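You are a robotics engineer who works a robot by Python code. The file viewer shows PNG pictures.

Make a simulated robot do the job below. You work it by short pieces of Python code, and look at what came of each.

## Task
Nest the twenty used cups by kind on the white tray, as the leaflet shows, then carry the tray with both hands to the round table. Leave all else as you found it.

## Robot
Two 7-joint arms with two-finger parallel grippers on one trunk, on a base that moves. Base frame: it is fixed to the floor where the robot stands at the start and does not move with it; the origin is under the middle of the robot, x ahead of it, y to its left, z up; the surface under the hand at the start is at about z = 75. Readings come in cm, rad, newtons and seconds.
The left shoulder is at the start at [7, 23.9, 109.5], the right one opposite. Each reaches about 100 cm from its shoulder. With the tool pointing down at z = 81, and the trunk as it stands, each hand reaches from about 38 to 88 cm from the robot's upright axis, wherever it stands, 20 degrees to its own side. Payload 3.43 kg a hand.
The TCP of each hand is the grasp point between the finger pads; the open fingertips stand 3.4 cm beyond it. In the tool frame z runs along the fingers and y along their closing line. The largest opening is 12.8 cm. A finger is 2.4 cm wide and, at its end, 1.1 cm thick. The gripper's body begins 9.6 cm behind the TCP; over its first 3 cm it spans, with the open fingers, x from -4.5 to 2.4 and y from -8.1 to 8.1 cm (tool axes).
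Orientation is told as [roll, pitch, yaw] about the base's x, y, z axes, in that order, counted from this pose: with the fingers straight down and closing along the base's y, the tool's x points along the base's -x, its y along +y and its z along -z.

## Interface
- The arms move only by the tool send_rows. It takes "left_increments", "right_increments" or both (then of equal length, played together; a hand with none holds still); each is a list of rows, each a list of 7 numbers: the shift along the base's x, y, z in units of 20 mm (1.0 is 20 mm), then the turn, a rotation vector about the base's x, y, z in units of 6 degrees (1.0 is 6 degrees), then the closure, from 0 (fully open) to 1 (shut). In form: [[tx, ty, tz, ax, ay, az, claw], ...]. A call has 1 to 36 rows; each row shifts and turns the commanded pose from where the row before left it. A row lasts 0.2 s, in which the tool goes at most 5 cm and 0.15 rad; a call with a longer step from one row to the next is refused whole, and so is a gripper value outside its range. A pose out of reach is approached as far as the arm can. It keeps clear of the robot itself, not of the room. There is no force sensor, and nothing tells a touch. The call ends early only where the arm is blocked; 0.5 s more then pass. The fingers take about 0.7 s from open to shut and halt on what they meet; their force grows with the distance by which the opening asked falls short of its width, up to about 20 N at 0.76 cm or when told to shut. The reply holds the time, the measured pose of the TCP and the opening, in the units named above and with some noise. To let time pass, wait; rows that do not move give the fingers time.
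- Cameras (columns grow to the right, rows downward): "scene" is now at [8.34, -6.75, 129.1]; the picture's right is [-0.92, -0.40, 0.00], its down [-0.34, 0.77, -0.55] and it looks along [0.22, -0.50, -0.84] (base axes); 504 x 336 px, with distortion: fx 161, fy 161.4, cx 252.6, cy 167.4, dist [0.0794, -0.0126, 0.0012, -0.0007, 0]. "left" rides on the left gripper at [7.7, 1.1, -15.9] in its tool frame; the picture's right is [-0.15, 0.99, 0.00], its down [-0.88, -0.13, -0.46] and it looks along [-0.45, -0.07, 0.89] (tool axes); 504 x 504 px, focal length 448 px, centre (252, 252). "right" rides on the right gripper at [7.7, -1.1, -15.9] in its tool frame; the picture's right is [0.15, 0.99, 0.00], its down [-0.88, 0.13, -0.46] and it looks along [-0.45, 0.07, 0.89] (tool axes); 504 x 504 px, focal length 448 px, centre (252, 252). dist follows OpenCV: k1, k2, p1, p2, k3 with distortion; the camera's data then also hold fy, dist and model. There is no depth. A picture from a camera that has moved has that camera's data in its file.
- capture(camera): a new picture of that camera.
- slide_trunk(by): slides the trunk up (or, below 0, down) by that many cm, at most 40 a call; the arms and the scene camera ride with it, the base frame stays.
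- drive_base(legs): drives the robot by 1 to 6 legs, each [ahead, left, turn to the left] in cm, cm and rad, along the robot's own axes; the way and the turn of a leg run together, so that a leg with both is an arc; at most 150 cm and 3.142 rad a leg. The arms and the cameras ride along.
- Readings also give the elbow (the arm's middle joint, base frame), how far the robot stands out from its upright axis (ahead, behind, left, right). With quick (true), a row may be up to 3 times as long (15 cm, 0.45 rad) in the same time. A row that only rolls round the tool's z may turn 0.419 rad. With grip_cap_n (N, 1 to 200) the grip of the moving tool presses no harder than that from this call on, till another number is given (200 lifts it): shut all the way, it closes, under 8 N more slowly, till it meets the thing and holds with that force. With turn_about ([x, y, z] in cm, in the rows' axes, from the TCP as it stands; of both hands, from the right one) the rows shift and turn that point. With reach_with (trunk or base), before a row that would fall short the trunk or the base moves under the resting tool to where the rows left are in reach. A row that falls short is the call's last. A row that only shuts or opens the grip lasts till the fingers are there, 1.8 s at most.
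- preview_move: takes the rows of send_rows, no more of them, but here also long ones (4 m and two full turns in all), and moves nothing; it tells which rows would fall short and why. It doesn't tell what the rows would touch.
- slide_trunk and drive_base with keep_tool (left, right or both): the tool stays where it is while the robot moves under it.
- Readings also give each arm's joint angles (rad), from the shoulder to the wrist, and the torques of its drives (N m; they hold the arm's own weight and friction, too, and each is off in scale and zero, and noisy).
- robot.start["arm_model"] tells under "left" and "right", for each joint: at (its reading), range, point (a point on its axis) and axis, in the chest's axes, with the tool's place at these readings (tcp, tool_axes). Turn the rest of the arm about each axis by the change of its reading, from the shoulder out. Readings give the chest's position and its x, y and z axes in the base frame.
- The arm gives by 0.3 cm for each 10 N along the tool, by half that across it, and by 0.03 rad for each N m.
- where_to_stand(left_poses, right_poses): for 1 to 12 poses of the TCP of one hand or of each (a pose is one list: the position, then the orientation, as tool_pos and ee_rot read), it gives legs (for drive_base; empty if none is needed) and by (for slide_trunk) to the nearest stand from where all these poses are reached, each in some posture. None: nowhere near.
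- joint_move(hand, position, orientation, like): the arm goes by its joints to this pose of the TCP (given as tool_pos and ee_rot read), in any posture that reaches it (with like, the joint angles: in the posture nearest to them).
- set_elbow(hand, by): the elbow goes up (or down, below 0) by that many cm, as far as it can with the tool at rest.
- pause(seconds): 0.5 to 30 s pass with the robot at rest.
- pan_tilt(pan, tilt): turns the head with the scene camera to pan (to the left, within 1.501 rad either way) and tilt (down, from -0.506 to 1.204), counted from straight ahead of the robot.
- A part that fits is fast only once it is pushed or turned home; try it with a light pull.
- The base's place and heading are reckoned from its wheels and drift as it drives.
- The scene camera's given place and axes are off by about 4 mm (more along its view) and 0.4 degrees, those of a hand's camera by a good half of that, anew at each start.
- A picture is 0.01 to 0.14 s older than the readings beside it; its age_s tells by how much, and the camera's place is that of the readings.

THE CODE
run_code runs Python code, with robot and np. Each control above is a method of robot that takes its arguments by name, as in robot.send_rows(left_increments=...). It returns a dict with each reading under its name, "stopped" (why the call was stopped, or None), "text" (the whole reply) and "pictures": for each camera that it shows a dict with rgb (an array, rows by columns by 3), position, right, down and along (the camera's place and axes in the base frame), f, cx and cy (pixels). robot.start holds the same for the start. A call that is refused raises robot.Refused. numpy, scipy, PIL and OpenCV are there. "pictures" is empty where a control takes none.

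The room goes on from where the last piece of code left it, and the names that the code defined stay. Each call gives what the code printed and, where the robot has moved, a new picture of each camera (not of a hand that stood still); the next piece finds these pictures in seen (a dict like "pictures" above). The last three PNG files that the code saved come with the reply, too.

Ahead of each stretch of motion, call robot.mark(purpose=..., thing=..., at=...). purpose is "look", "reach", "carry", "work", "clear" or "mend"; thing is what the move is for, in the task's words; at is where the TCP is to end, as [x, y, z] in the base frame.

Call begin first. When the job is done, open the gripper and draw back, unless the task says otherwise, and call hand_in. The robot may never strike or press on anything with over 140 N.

Request:
begin()

```text
The code runs in /workdir/runs/start0.
time_s: 0.0
left_tool_pos: [72.25, 1.66, 99.62]
left_ee_rot: [0.002, 0.001, 0.0]
left_width: 12.8
left_joint angles: [1.541, 0.063, -1.023, 1.035, 1.241, -2.016, 0.887]
left_joint torques: [33.01, -0.56, 6.12, 2.05, -0.13, -0.17, 0.04]
left_elbow: [50.09, 24.0, 109.9]
right_tool_pos: [35.18, -38.58, 99.68]
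right_ee_rot: [0.0, 0.001, 0.002]
right_width: 12.82
right_joint angles: [1.274, 1.307, -0.693, 2.417, -1.159, 2.009, -1.974]
right_joint torques: [11.24, 5.35, 7.39, -3.08, 0.2, 0.34, 0.09]
right_elbow: [20.33, -64.68, 108.02]
trunk travel left (down, up): [-57.5, 36.5]
robot x, y, heading: [0.04, -0.01, -0.001]
stands out: [78.0, 29.9, 32.4, 73.0]
chest position: [0.44, -0.17, 109.28]
chest axes: [[1.0, 0.0, -0.0039], [0.0, 1.0, 0.0018], [0.0039, -0.0018, 1.0]]
head pan, tilt: [-1.161, 0.99]
at 0 s; pictures: scene, right, left
```

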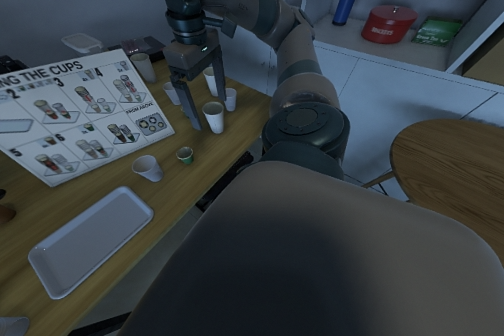

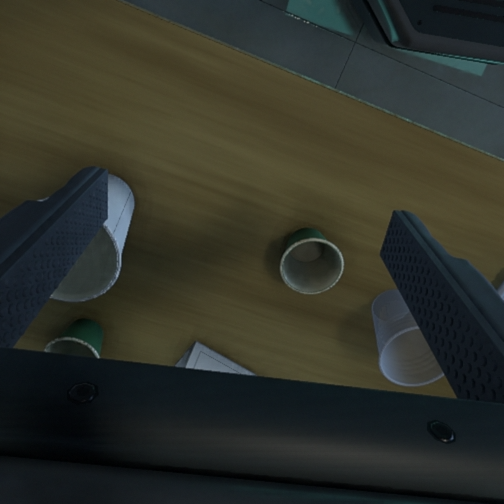

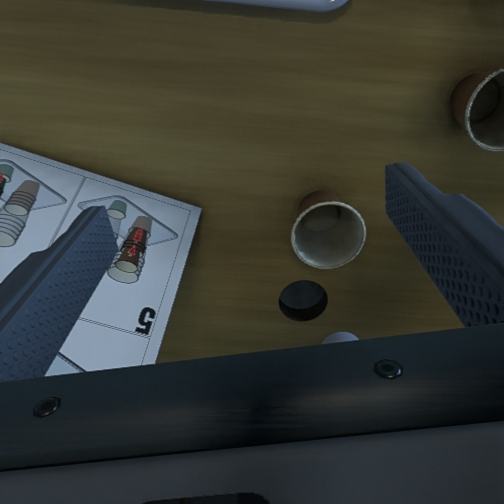

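```python
import numpy as np, cv2, json, os
from PIL import Image
print(robot.start.keys())
for k,v in robot.start.items():
    if k not in ('pictures','text'): print(k, v)
for k,p in robot.start['pictures'].items():
    print(k, {a:b for a,b in p.items() if a!='rgb'})
print(os.getcwd(), os.listdir('.'))
def up(rgb, name, s=3, box=None, gain=1.0, gamma=1.0):
    a=rgb
    if box is not None:
        x0,y0,x1,y1=box; a=a[y0:y1,x0:x1]
    a=(np.clip((a/255.*gain),0,1)**gamma*255).astype(np.uint8)
    a=cv2.resize(a,None,fx=s,fy=s,interpolation=cv2.INTER_CUBIC)
    Image.fromarray(a).save(name)
up(robot.start['pictures']['scene']['rgb'],'s.png',3,gain=1.5,gamma=0.8)
up(robot.start['pictures']['scene']['rgb'],'s2.png',7,box=(0,30,200,210),gain=1.5,gamma=0.8)
```

```text
dict_keys(['stopped', 'text', 'time_s', 'left_tool_pos', 'left_ee_rot', 'left_width', 'left_joint angles', 'left_joint torques', 'left_elbow', 'right_tool_pos', 'right_ee_rot', 'right_width', 'right_joint angles', 'right_joint torques', 'right_elbow', 'trunk travel left (down, up)', 'robot x, y, heading', 'stands out', 'chest position', 'chest axes', 'head pan, tilt', 'pictures', 'arm_model'])
stopped None
time_s 0.0
left_tool_pos [72.25, 1.66, 99.62]
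left_ee_rot [0.002, 0.001, 0.0]
left_width 12.8
left_joint angles [1.541, 0.063, -1.023, 1.035, 1.241, -2.016, 0.887]
left_joint torques [33.01, -0.56, 6.12, 2.05, -0.13, -0.17, 0.04]
left_elbow [50.09, 24.0, 109.9]
right_tool_pos [35.18, -38.58, 99.68]
right_ee_rot [0.0, 0.001, 0.002]
right_width 12.82
right_joint angles [1.274, 1.307, -0.693, 2.417, -1.159, 2.009, -1.974]
right_joint torques [11.24, 5.35, 7.39, -3.08, 0.2, 0.34, 0.09]
right_elbow [20.33, -64.68, 108.02]
trunk travel left (down, up) [-57.5, 36.5]
robot x, y, heading [0.04, -0.01, -0.001]
stands out [78.0, 29.9, 32.4, 73.0]
chest position [0.44, -0.17, 109.28]
chest axes [[1.0, 0.0, -0.0039], [0.0, 1.0, 0.0018], [0.0039, -0.0018, 1.0]]
head pan, tilt [-1.161, 0.99]
arm_model {'left': {'at': [1.54165, 0.06336, -1.02206, 1.03481, 1.24093, -2.01551, 0.8875], 'range': [[-1.15192, 2.96706], [-0.40143, 2.56563], [-2.56563, 2.56563], [0.03491, 2.51327], [-2.86234, 2.86234], [-2.00713, 2.00713], [-3.00197, 3.00197]], 'point': [[6.58, 16.53, 0.03], [6.58, 24.14, 0.02], [19.4, 24.95, -0.31], [49.54, 24.07, 0.64], [58.33, 18.14, 4.39], [71.32, 2.14, 14.36], [71.35, 2.13, 8.86]], 'axis': [[0.0, -1.0, 0.0018], [0.0252, 0.0018, 0.9997], [-0.9977, -0.0632, 0.0253], [0.0115, -0.5222, -0.8528], [-0.5672, 0.6989, -0.4356], [-0.7754, -0.6315, -0.0036], [-0.0066, 0.0024, 1.0]], 'slides': [False, False, False, False, False, False, False], 'tcp': [71.47, 2.09, -9.24], 'tool_axes': [[-1.0, -0.0002, -0.0066], [-0.0001, 1.0, -0.0024], [0.0066, -0.0024, -1.0]]}, 'right': {'at': [1.27339, 1.30673, -0.69324, 2.41711, -1.15977, 2.0094, -1.97344], 'range': [[-1.15192, 2.96706], [-0.40143, 2.56563], [-2.56563, 2.56563], [0.03491, 2.51327], [-2.86234, 2.86234], [-2.00713, 2.00713], [-3.00197, 3.00197]], 'point': [[6.58, -16.13, 0.09],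 [6.58, -23.75, 0.1], [9.79, -36.15, -0.84], [19.93, -64.56, -1.24], [26.25, -57.25, 4.54], [34.3, -38.16, 14.26], [34.34, -38.18, 8.76]], 'axis': [[0.0, -1.0, 0.0018], [-0.2894, -0.0017, -0.9572], [0.2498, -0.9655, -0.0738], [-0.5258, -0.1992, 0.827], [0.3519, 0.8342, 0.4247], [-0.92, 0.3919, -0.0074], [0.0068, -0.0028, -1.0]], 'slides': [False, False, False, False, False, False, False], 'tcp': [34.46, -38.23, -9.34], 'tool_axes': [[-1.0, -0.0001, -0.0068], [0.0, 1.0, -0.0028], [0.0068, -0.0028, -1.0]]}}
scene {'position': array([  8.34,  -6.75, 129.1 ]), 'right': array([-0.9168, -0.3993,  0.0028]), 'down': array([-0.3357,  0.7669, -0.547 ]), 'along': array([ 0.2162, -0.5025, -0.8371]), 'f': 161.0, 'cx': 252.6, 'cy': 167.4, 'fy': 161.4, 'dist': array([ 0.0794, -0.0126,  0.0012, -0.0007,  0.    ]), 'model': 'radial', 'age_s': 0.13}
right {'position': array([ 27.62, -39.55, 115.55]), 'right': array([-1.466e-01,  9.892e-01,  2.000e-04]), 'down': array([0.8807, 0.1304, 0.4555]), 'along': array([ 0.4506,  0.067 , -0.8902]), 'f': 447.7, 'cx': 252.0, 'cy': 252.0, 'age_s': 0.113}
left {'position': array([ 64.8 ,   2.9 , 115.45]), 'right': array([0.146 , 0.9892, 0.0013]), 'down': array([ 0.8807, -0.1304,  0.4555]), 'along': array([ 0.4507, -0.0654, -0.8903]), 'f': 447.7, 'cx': 252.0, 'cy': 252.0, 'age_s': 0.128}
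/workdir/runs/start0 ['now.json', '.link', '.new', '.mark', '.shown', 'printed.txt', 'pics']
at 0 s; pictures: s.png, s2.png
```

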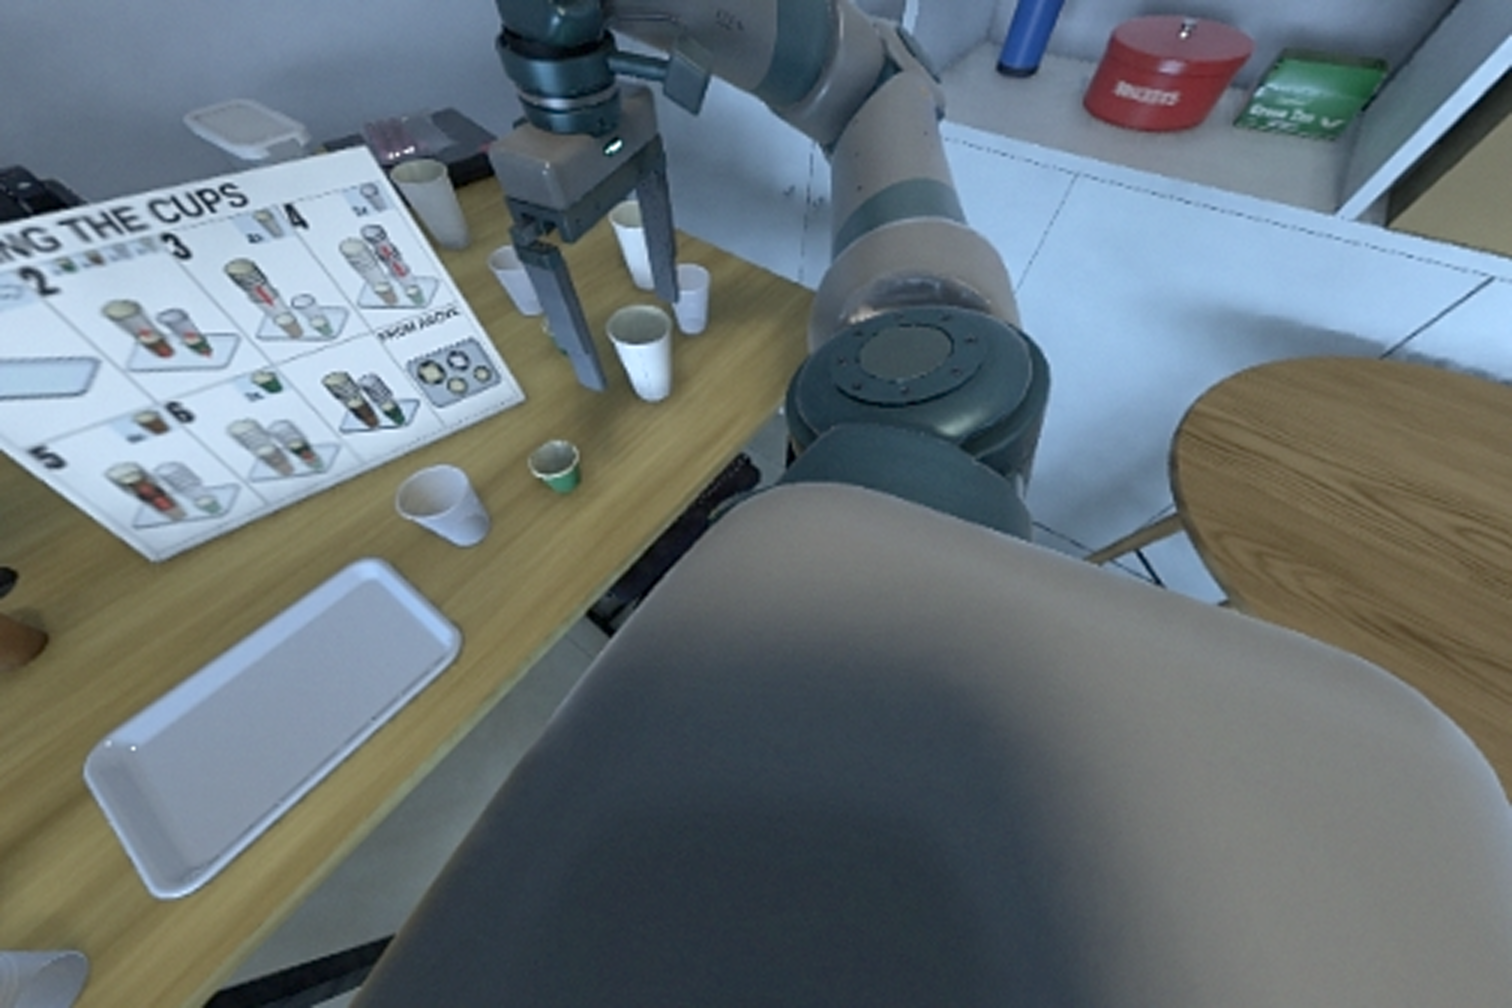

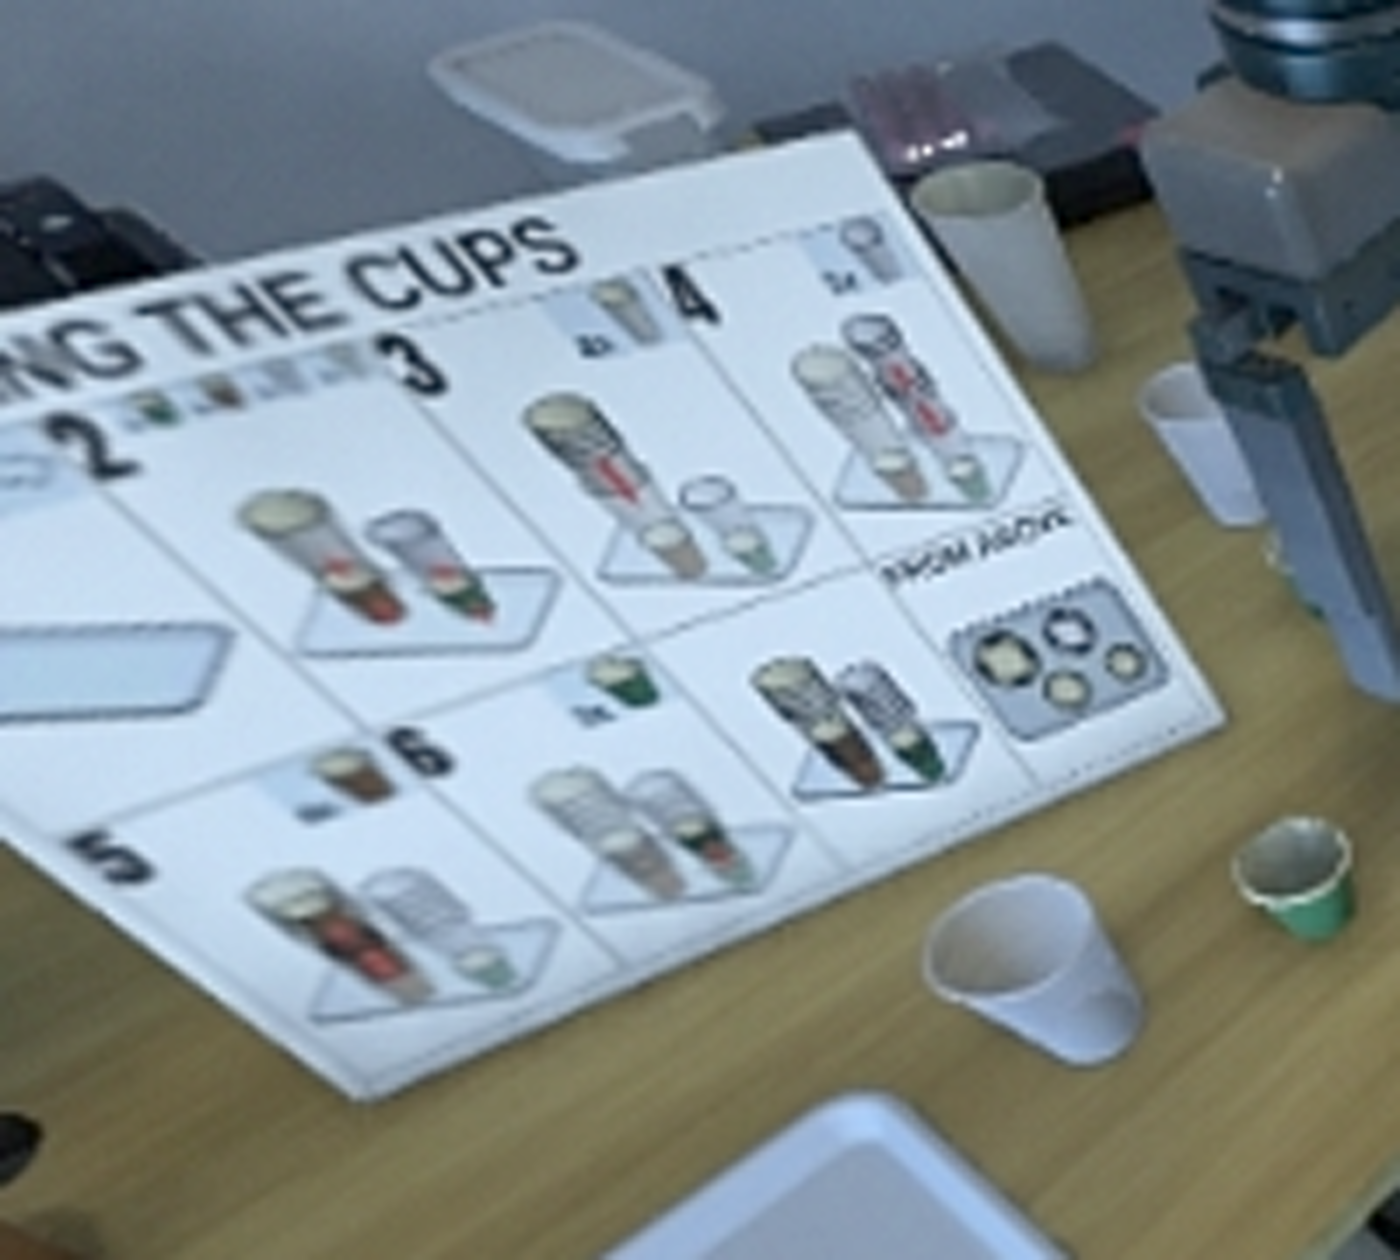

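```python
PICS={}
def cap(cam,n=1):
    ims=[];p=None
    for i in range(n):
        r=robot.capture(camera=cam); p=r['pictures'][cam]; ims.append(p['rgb'].astype(np.float32))
    p=dict(p); p['rgb']=np.mean(ims,0); return p
PICS['s0']=cap('scene',6); PICS['l0']=cap('left',4); PICS['r0']=cap('right',4)
robot.mark(purpose='look',thing='the cups and the leaflet',at=[72.25,1.66,99.62])
r=robot.pan_tilt(pan=-0.15,tilt=0.7)
print(r['text'])
PICS['s1']=cap('scene',6)
up(PICS['s1']['rgb'],'s.png',3,gain=1.5,gamma=0.8)
```

```text
time_s: 1.7
left_tool_pos: [72.22, 1.64, 99.62]
left_ee_rot: [0.002, 0.001, 0.0]
left_width: 12.8
left_joint angles: [1.543, 0.063, -1.023, 1.033, 1.241, -2.016, 0.888]
left_joint torques: [33.72, -1.07, 6.4, 1.96, -0.12, -0.11, 0.01]
left_elbow: [50.07, 23.58, 109.8]
right_tool_pos: [35.18, -38.56, 99.65]
right_ee_rot: [0.002, 0.001, 0.002]
right_width: 12.82
right_joint angles: [1.272, 1.307, -0.693, 2.417, -1.159, 2.009, -1.974]
right_joint torques: [10.87, 5.45, 7.26, -3.29, 0.12, 0.35, 0.09]
right_elbow: [20.33, -64.68, 108.02]
trunk travel left (down, up): [-57.5, 36.5]
robot x, y, heading: [0.04, -0.01, -0.001]
stands out: [78.0, 29.9, 32.4, 73.0]
chest position: [0.45, -0.17, 109.28]
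chest axes: [[1.0, 0.0, -0.0039], [0.0, 1.0, 0.0018], [0.0039, -0.0018, 1.0]]
head pan, tilt: [-0.15, 0.7]
at 2 s; pictures: scene, s.png
```

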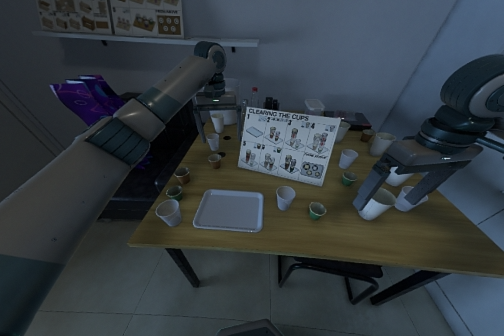

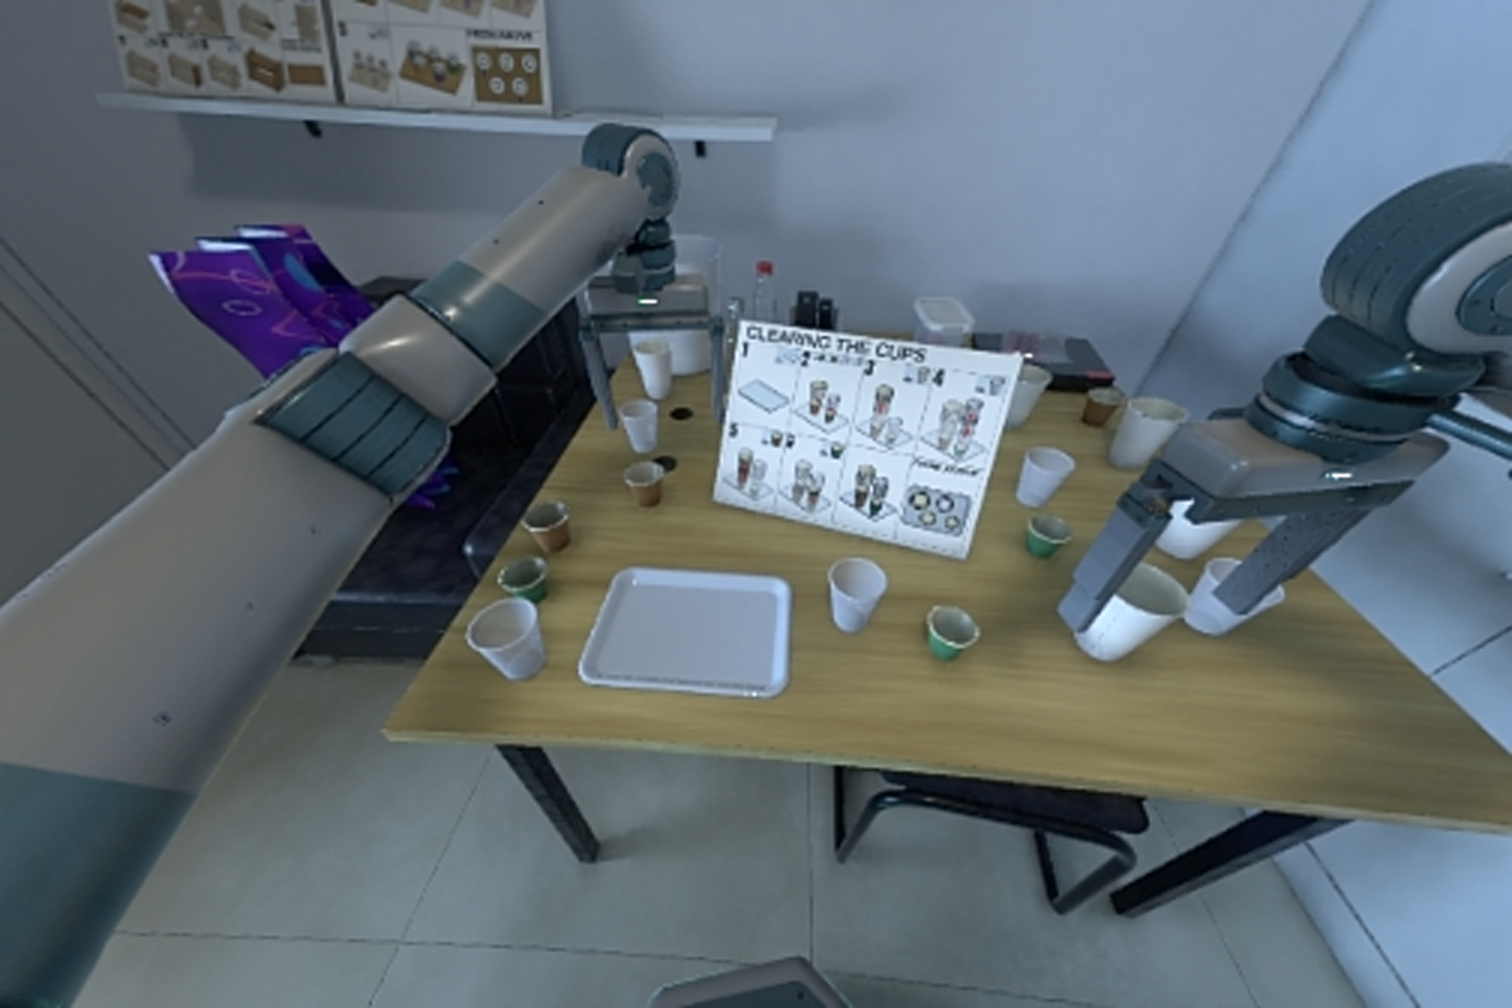

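```python
PICS['s1']=cap('scene',20)
print({a:b for a,b in PICS['s1'].items() if a!='rgb'})
up(PICS['s1']['rgb'],'a.png',12,box=(232,102,346,190),gain=1.5,gamma=0.9)
up(PICS['s1']['rgb'],'b.png',8,box=(140,75,290,245),gain=1.8,gamma=0.8)
up(PICS['s1']['rgb'],'c.png',8,box=(270,90,450,245),gain=1.5,gamma=0.8)
```

```text
{'position': array([ 14.  ,  -1.53, 131.37]), 'right': array([-0.1504, -0.9886, -0.0012]), 'down': array([-0.6399,  0.0982, -0.7622]), 'along': array([ 0.7536, -0.1138, -0.6474]), 'f': 161.0, 'cx': 252.6, 'cy': 167.4, 'fy': 161.4, 'dist': array([ 0.0794, -0.0126,  0.0012, -0.0007,  0.    ]), 'model': 'radial', 'age_s': 0.134}
at 2 s; pictures: a.png, b.png, c.png
```

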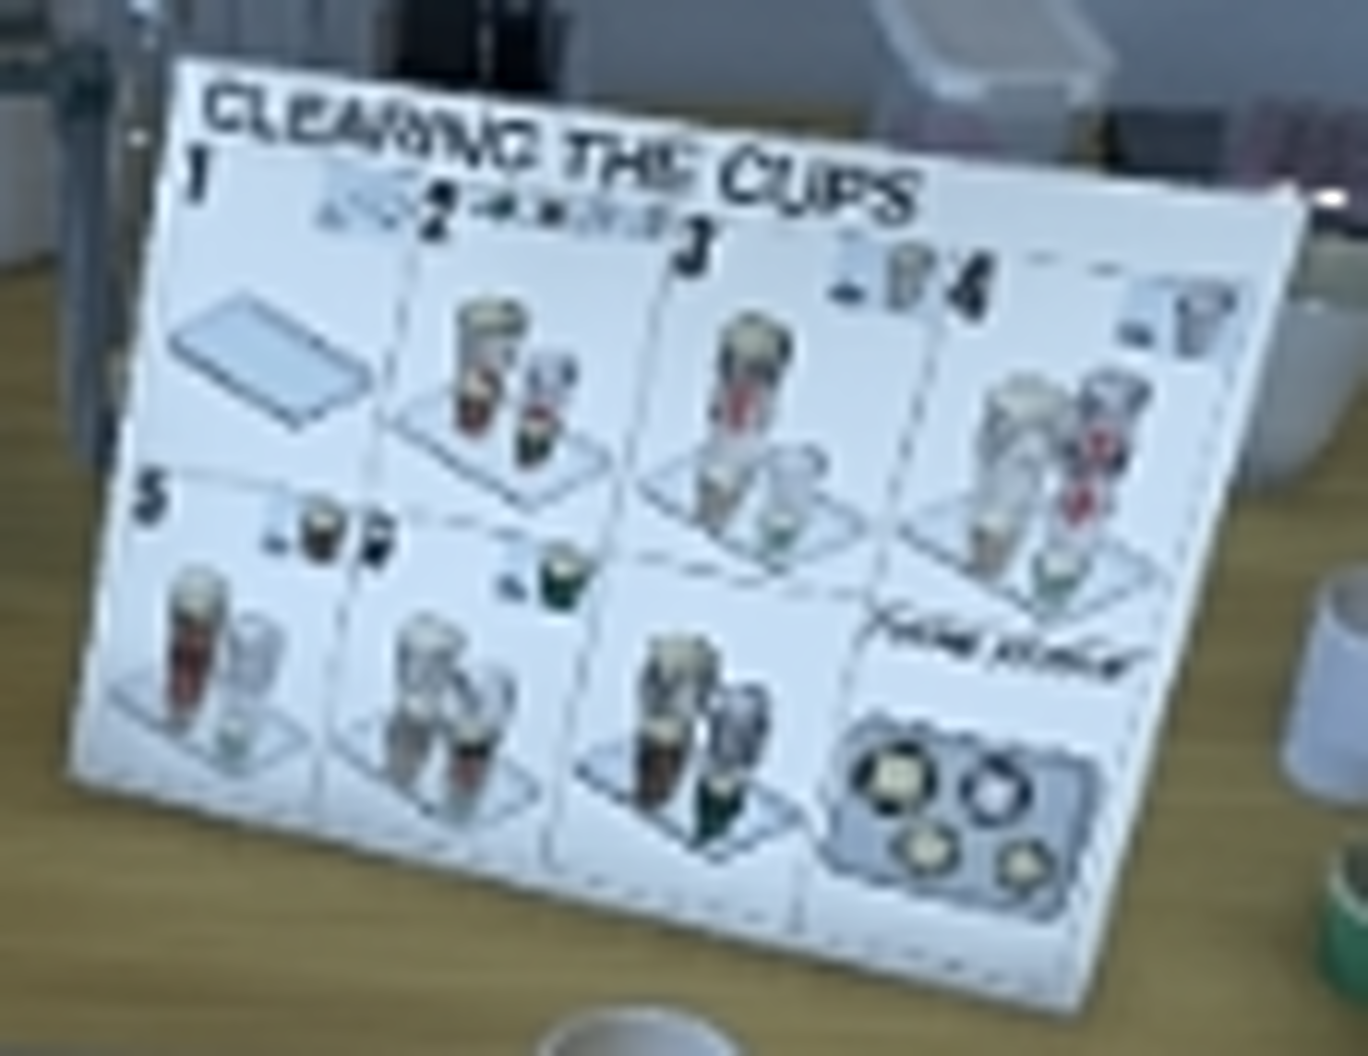

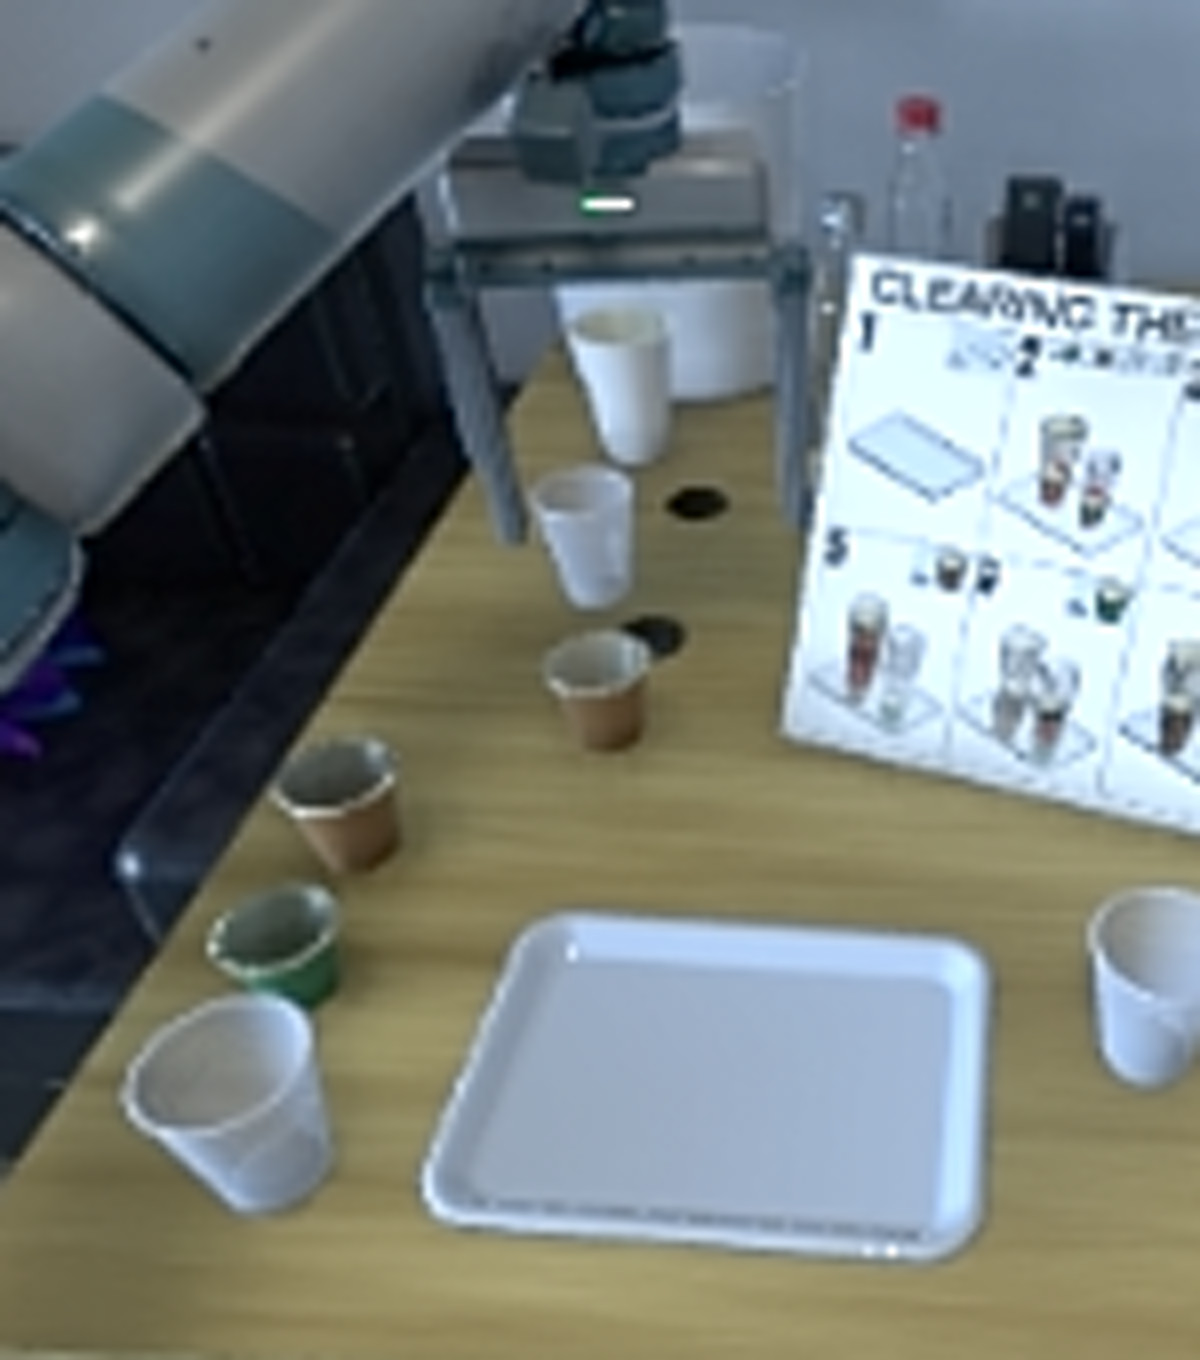

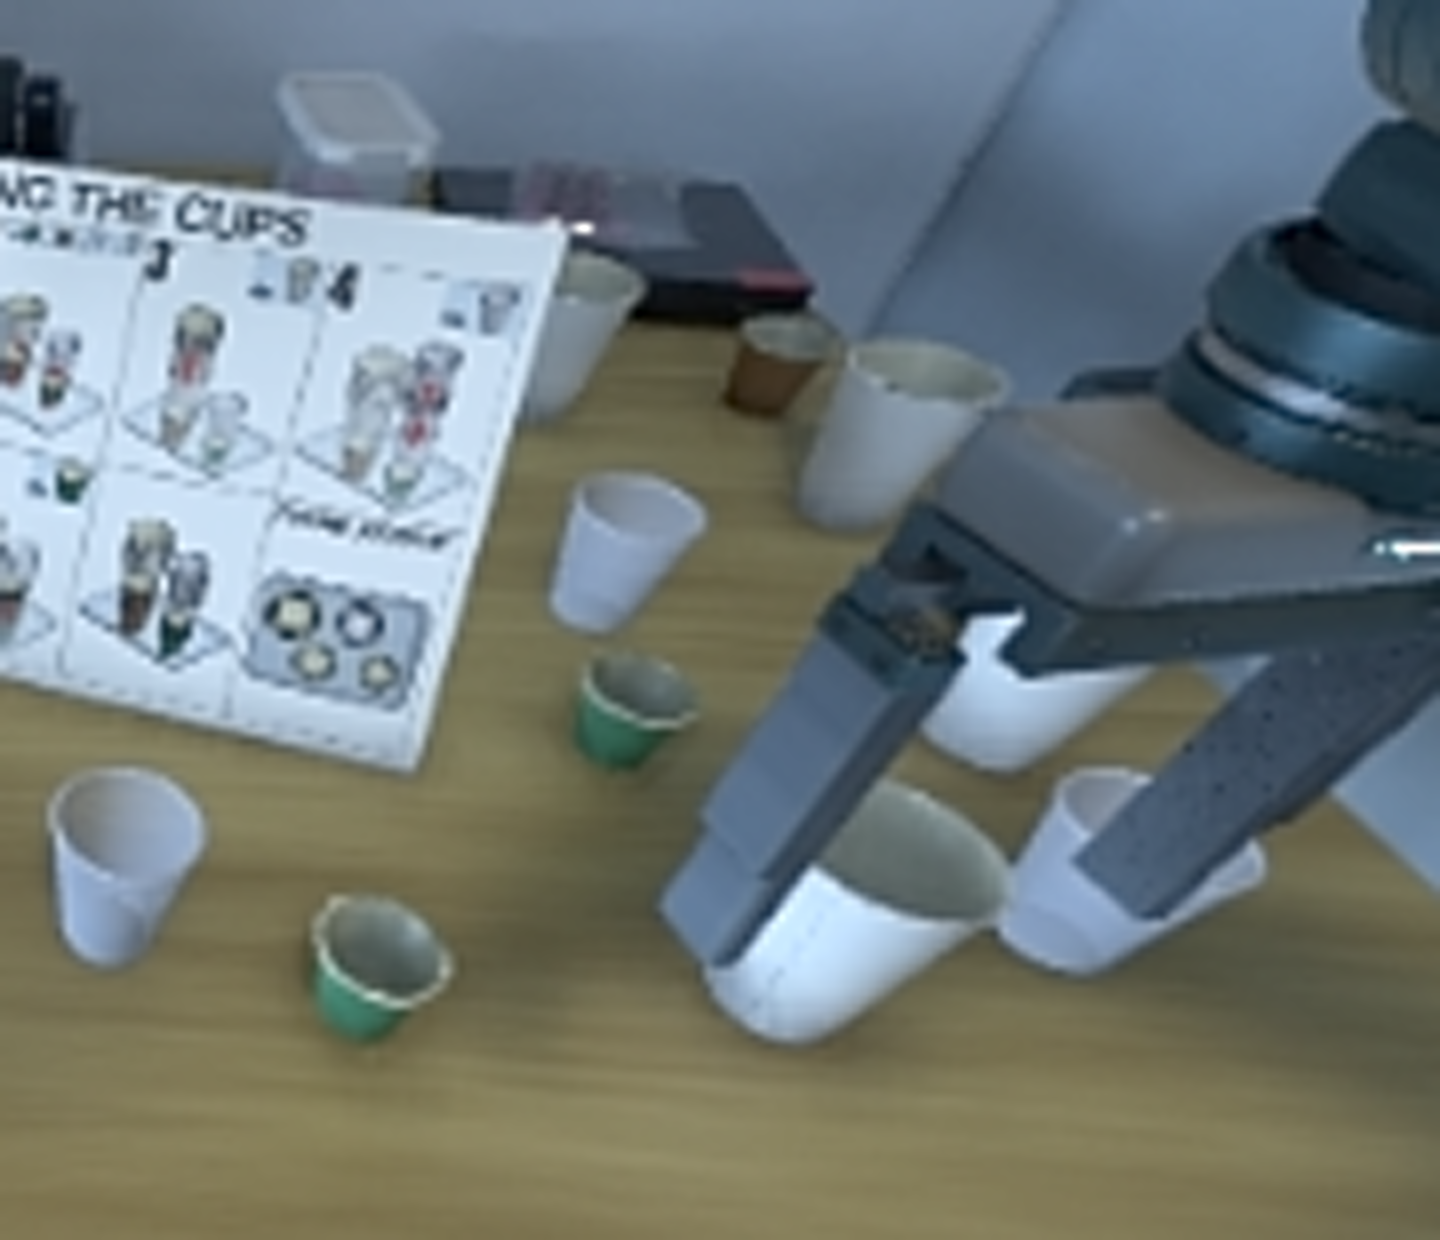

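```python
from scipy.spatial.transform import Rotation as Rot
from scipy.optimize import least_squares, minimize
def camR(p): 
    R=np.array([p['right'],p['down'],p['along']],float)
    u,s,vt=np.linalg.svd(R); return u@vt
def proj(p,P):
    P=np.asarray(P,float); q=(P-np.array(p['position']))@camR(p).T
    x=q[...,0]/q[...,2]; y=q[...,1]/q[...,2]
    if 'dist' in p:
        k1,k2,p1,p2,k3=p['dist']; r2=x*x+y*y; r2=np.minimum(r2,4.5)
        f=1+k1*r2+k2*r2**2+k3*r2**3
        x,y=x*f+2*p1*x*y+p2*(r2+2*x*x), y*f+p1*(r2+2*y*y)+2*p2*x*y
    u=p['f']*x+p['cx']; v=p.get('fy',p['f'])*y+p['cy']
    u=np.where(q[...,2]>0,u,-9999)
    return np.stack([u,v],-1)
def ray(p,uv):
    uv=np.asarray(uv,float)
    xd=(uv[...,0]-p['cx'])/p['f']; yd=(uv[...,1]-p['cy'])/p.get('fy',p['f'])
    x,y=xd.copy(),yd.copy()
    if 'dist' in p:
        k1,k2,p1,p2,k3=p['dist']
        for i in range(30):
            r2=x*x+y*y; f=1+k1*r2+k2*r2**2+k3*r2**3
            x,y=(xd-2*p1*x*y-p2*(r2+2*x*x))/f,(yd-p1*(r2+2*y*y)-2*p2*x*y)/f
    d=np.stack([x,y,np.ones_like(x)],-1)@camR(p)
    return d/np.linalg.norm(d,axis=-1,keepdims=True)
def onz(p,uv,z=75.):
    d=ray(p,uv); o=np.array(p['position'])
    return o+d*((z-o[2])/d[...,2])[...,None]
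def tri(obs):
    A=np.zeros((3,3));b=np.zeros(3)
    for p,uv in obs:
        d=ray(p,uv);M=np.eye(3)-np.outer(d,d);A+=M;b+=M@np.array(p['position'])
    X=np.linalg.solve(A,b)
    return X,[np.round(proj(p,X)-np.array(uv),1) for p,uv in obs]
def tone(a,gain=1.5,gamma=0.8): return (np.clip(a/255.*gain,0,1)**gamma*255).astype(np.uint8)
def ortho(p,name,z=75.,xr=(10,130),yr=(-110,40),s=10,gain=1.5,grid=10):
    xs=np.arange(xr[1],xr[0],-1/s); ys=np.arange(yr[1],yr[0],-1/s)
    X,Y=np.meshgrid(xs,ys,indexing='ij'); uv=proj(p,np.stack([X,Y,np.full_like(X,z)],-1)).astype(np.float32)
    im=cv2.remap(tone(p['rgb'],gain),uv[...,0]-0.5,uv[...,1]-0.5,cv2.INTER_CUBIC)
    for x in range(int(np.ceil(xr[0]/grid))*grid,int(xr[1]),grid):
        r=int((xr[1]-x)*s); cv2.line(im,(0,r),(im.shape[1],r),(255,255,0),1); cv2.putText(im,str(x),(2,r-2),0,0.5,(255,0,0),1)
    for y in range(int(np.ceil(yr[0]/grid))*grid,int(yr[1]),grid):
        c=int((yr[1]-y)*s); cv2.line(im,(c,0),(c,im.shape[0]),(255,255,0),1); cv2.putText(im,str(y),(c+2,14),0,0.5,(255,0,0),1)
    Image.fromarray(im).save(name)
ortho(PICS['s1'],'a.png',xr=(0,150))
ortho(PICS['s0'],'b.png',xr=(-80,110),yr=(-150,40),s=7)
im=np.hstack([tone(PICS['l0']['rgb'],2.2),tone(PICS['r0']['rgb'],2.2)])
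up(im,'c.png',2)
```

```text
at 2 s; pictures: a.png, b.png
```

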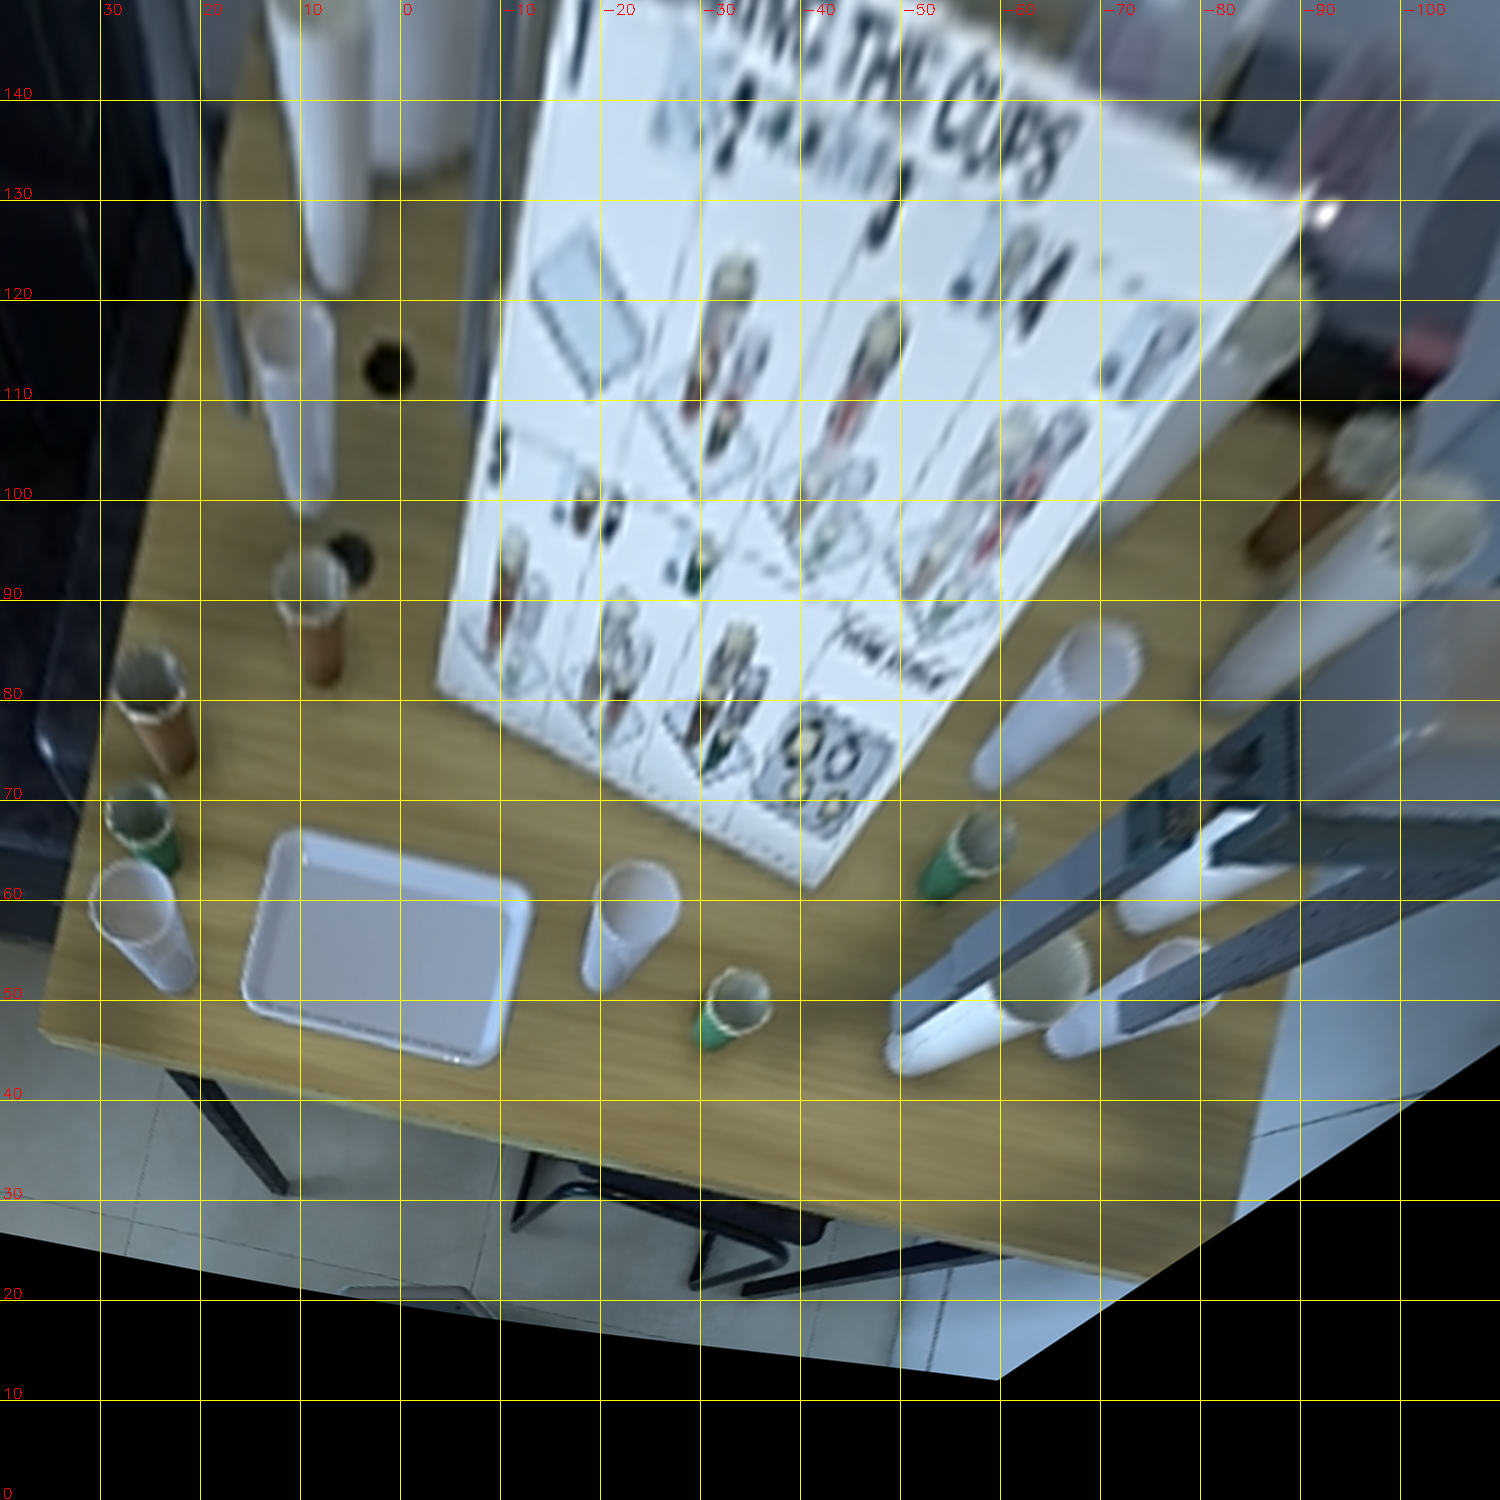

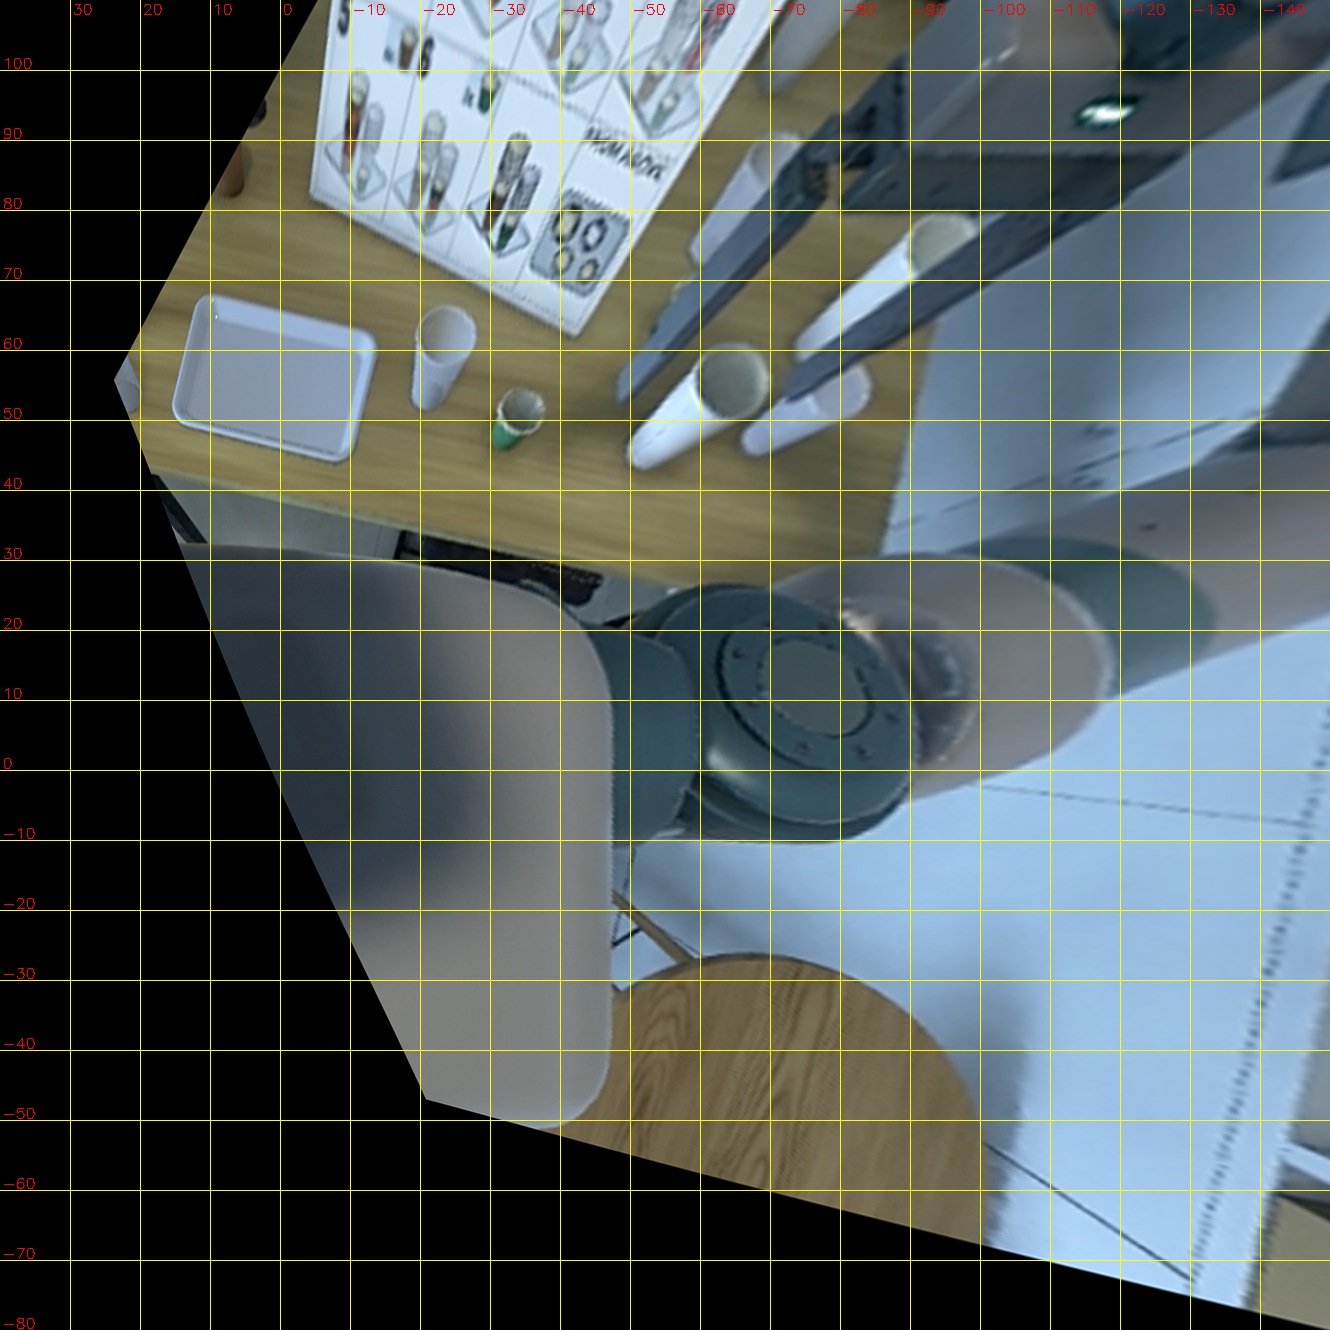

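```python
up(PICS['l0']['rgb'],'a.png',2,gain=2.2,gamma=0.8)
up(PICS['r0']['rgb'],'b.png',2,gain=2.2,gamma=0.8)
for k in ('l0','r0'): print({a:b for a,b in PICS[k].items() if a!='rgb'})
```

```text
{'position': array([ 64.8 ,   2.9 , 115.45]), 'right': array([0.146 , 0.9892, 0.0013]), 'down': array([ 0.8807, -0.1304,  0.4555]), 'along': array([ 0.4507, -0.0654, -0.8903]), 'f': 447.7, 'cx': 252.0, 'cy': 252.0, 'age_s': 0.128}
{'position': array([ 27.62, -39.55, 115.55]), 'right': array([-1.466e-01,  9.892e-01,  2.000e-04]), 'down': array([0.8807, 0.1304, 0.4555]), 'along': array([ 0.4506,  0.067 , -0.8902]), 'f': 447.7, 'cx': 252.0, 'cy': 252.0, 'age_s': 0.113}
at 2 s; pictures: a.png, b.png
```

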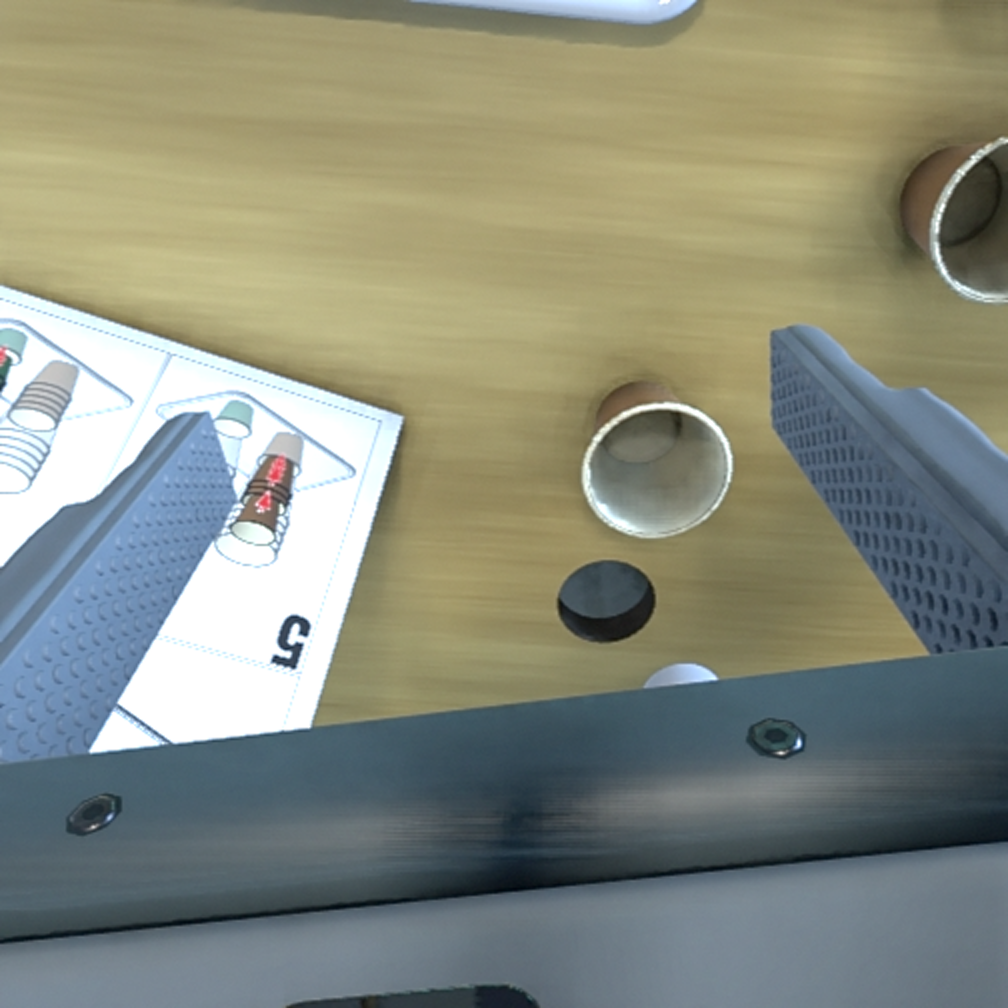

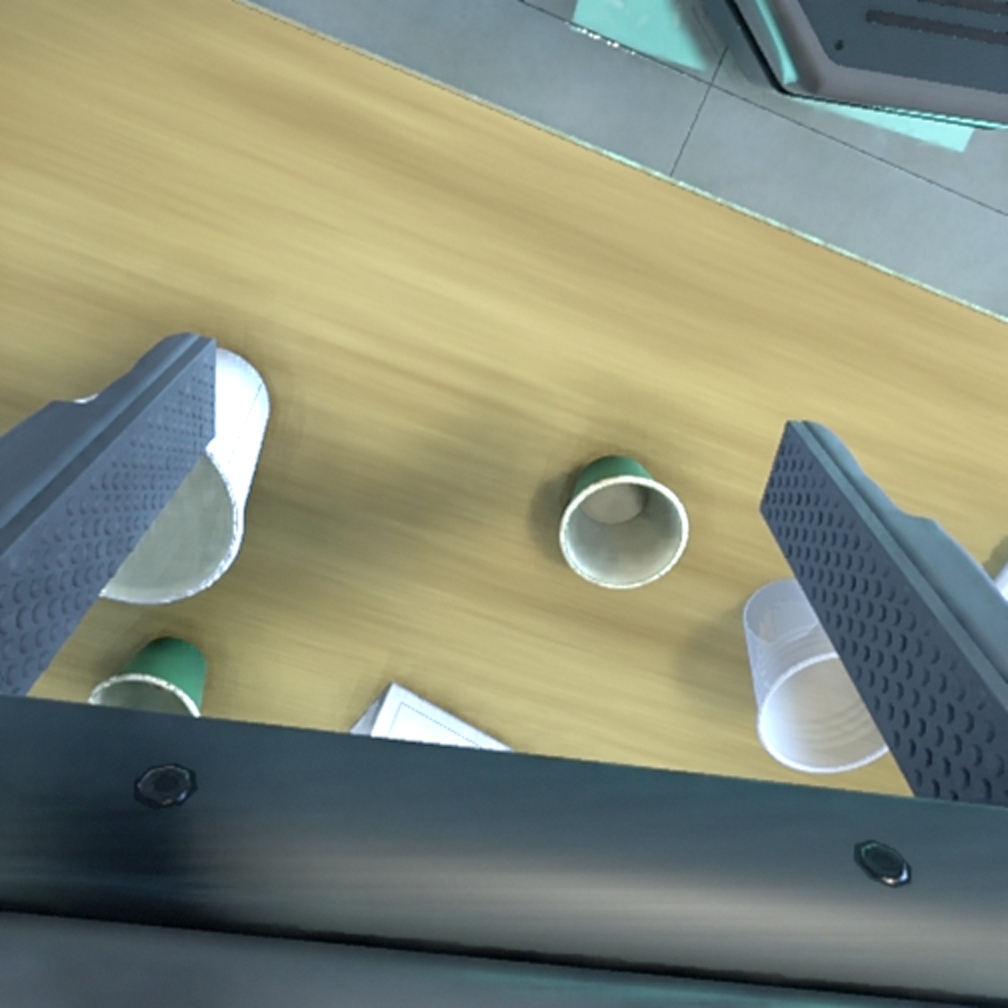

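```python
s0,s1,l0,r0=[PICS[k] for k in ('s0','s1','l0','r0')]
def B(u,v): return (u/8+140,v/8+75)
def C(u,v): return (u/8+270,v/8+90)
def A(u,v): return (u/12+232,v/12+102)
def S2(u,v): return (u/7,v/7+30)
print('leaf BL',tri([(s1,A(68,775)),(l0,(202,207.5)),(s0,S2(362,1102))]))
print('leaf BR',tri([(s1,A(1080,1015)),(r0,(195.5,341)),(s0,S2(1226,720))]))
print('leaf TR',tri([(s1,A(1308,198)),(s0,S2(850,130))]))
print('green',tri([(s1,C(382,953)),(r0,(312,266)),(s0,S2(1293,862))]))
print('brown',tri([(s1,B(598,662)),(l0,(329,235))]))
print('hole',tri([(s1,B(652,637)),(l0,(303,300.5))]))
print('plastic',tri([(s1,C(128,822)),(r0,(414,355.5)),(s0,S2(1005,942))]))
print('white',tri([(s1,C(895,850)),(r0,(80,260)),(s0,(640/3,324/3))]))
```

```text
leaf BL (array([79.0436512 , -3.83517805, 77.16664511]), [array([ 0.7, -0.2]), array([-0.6,  0.6]), array([-1.1,  1.4])])
leaf BR (array([ 60.10180531, -41.04486231,  76.14209662]), [array([ 0.7, -0.1]), array([0.1, 5.4]), array([0.9, 1.3])])
leaf TR (array([ 72.77270901, -47.49342433, 102.83987189]), [array([ 0.6, -0.7]), array([0.2, 1.2])])
green (array([ 46.42073668, -31.23902235,  80.29871239]), [array([ 0.9, -0.5]), array([0.5, 3.5]), array([0.7, 1.3])])
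brown (array([80.69498872,  7.1577201 , 82.82920525]), [array([ 0.6, -0. ]), array([ 3.9, -0.6])])
hole (array([89.91437985,  4.55497217, 77.89577901]), [array([ 0.3, -0.1]), array([ 1.7, -0.4])])
plastic (array([ 52.95174525, -20.60058003,  83.38120527]), [array([0.4, 0. ]), array([0.8, 6.2]), array([1.5, 1.1])])
white (array([ 43.08015972, -48.89243892,  89.10179609]), [array([ 1.4, -1.1]), array([-0.5, -2.8]), array([-0.5,  1.3])])
at 2 s; pictures: none, as the robot has not moved
```

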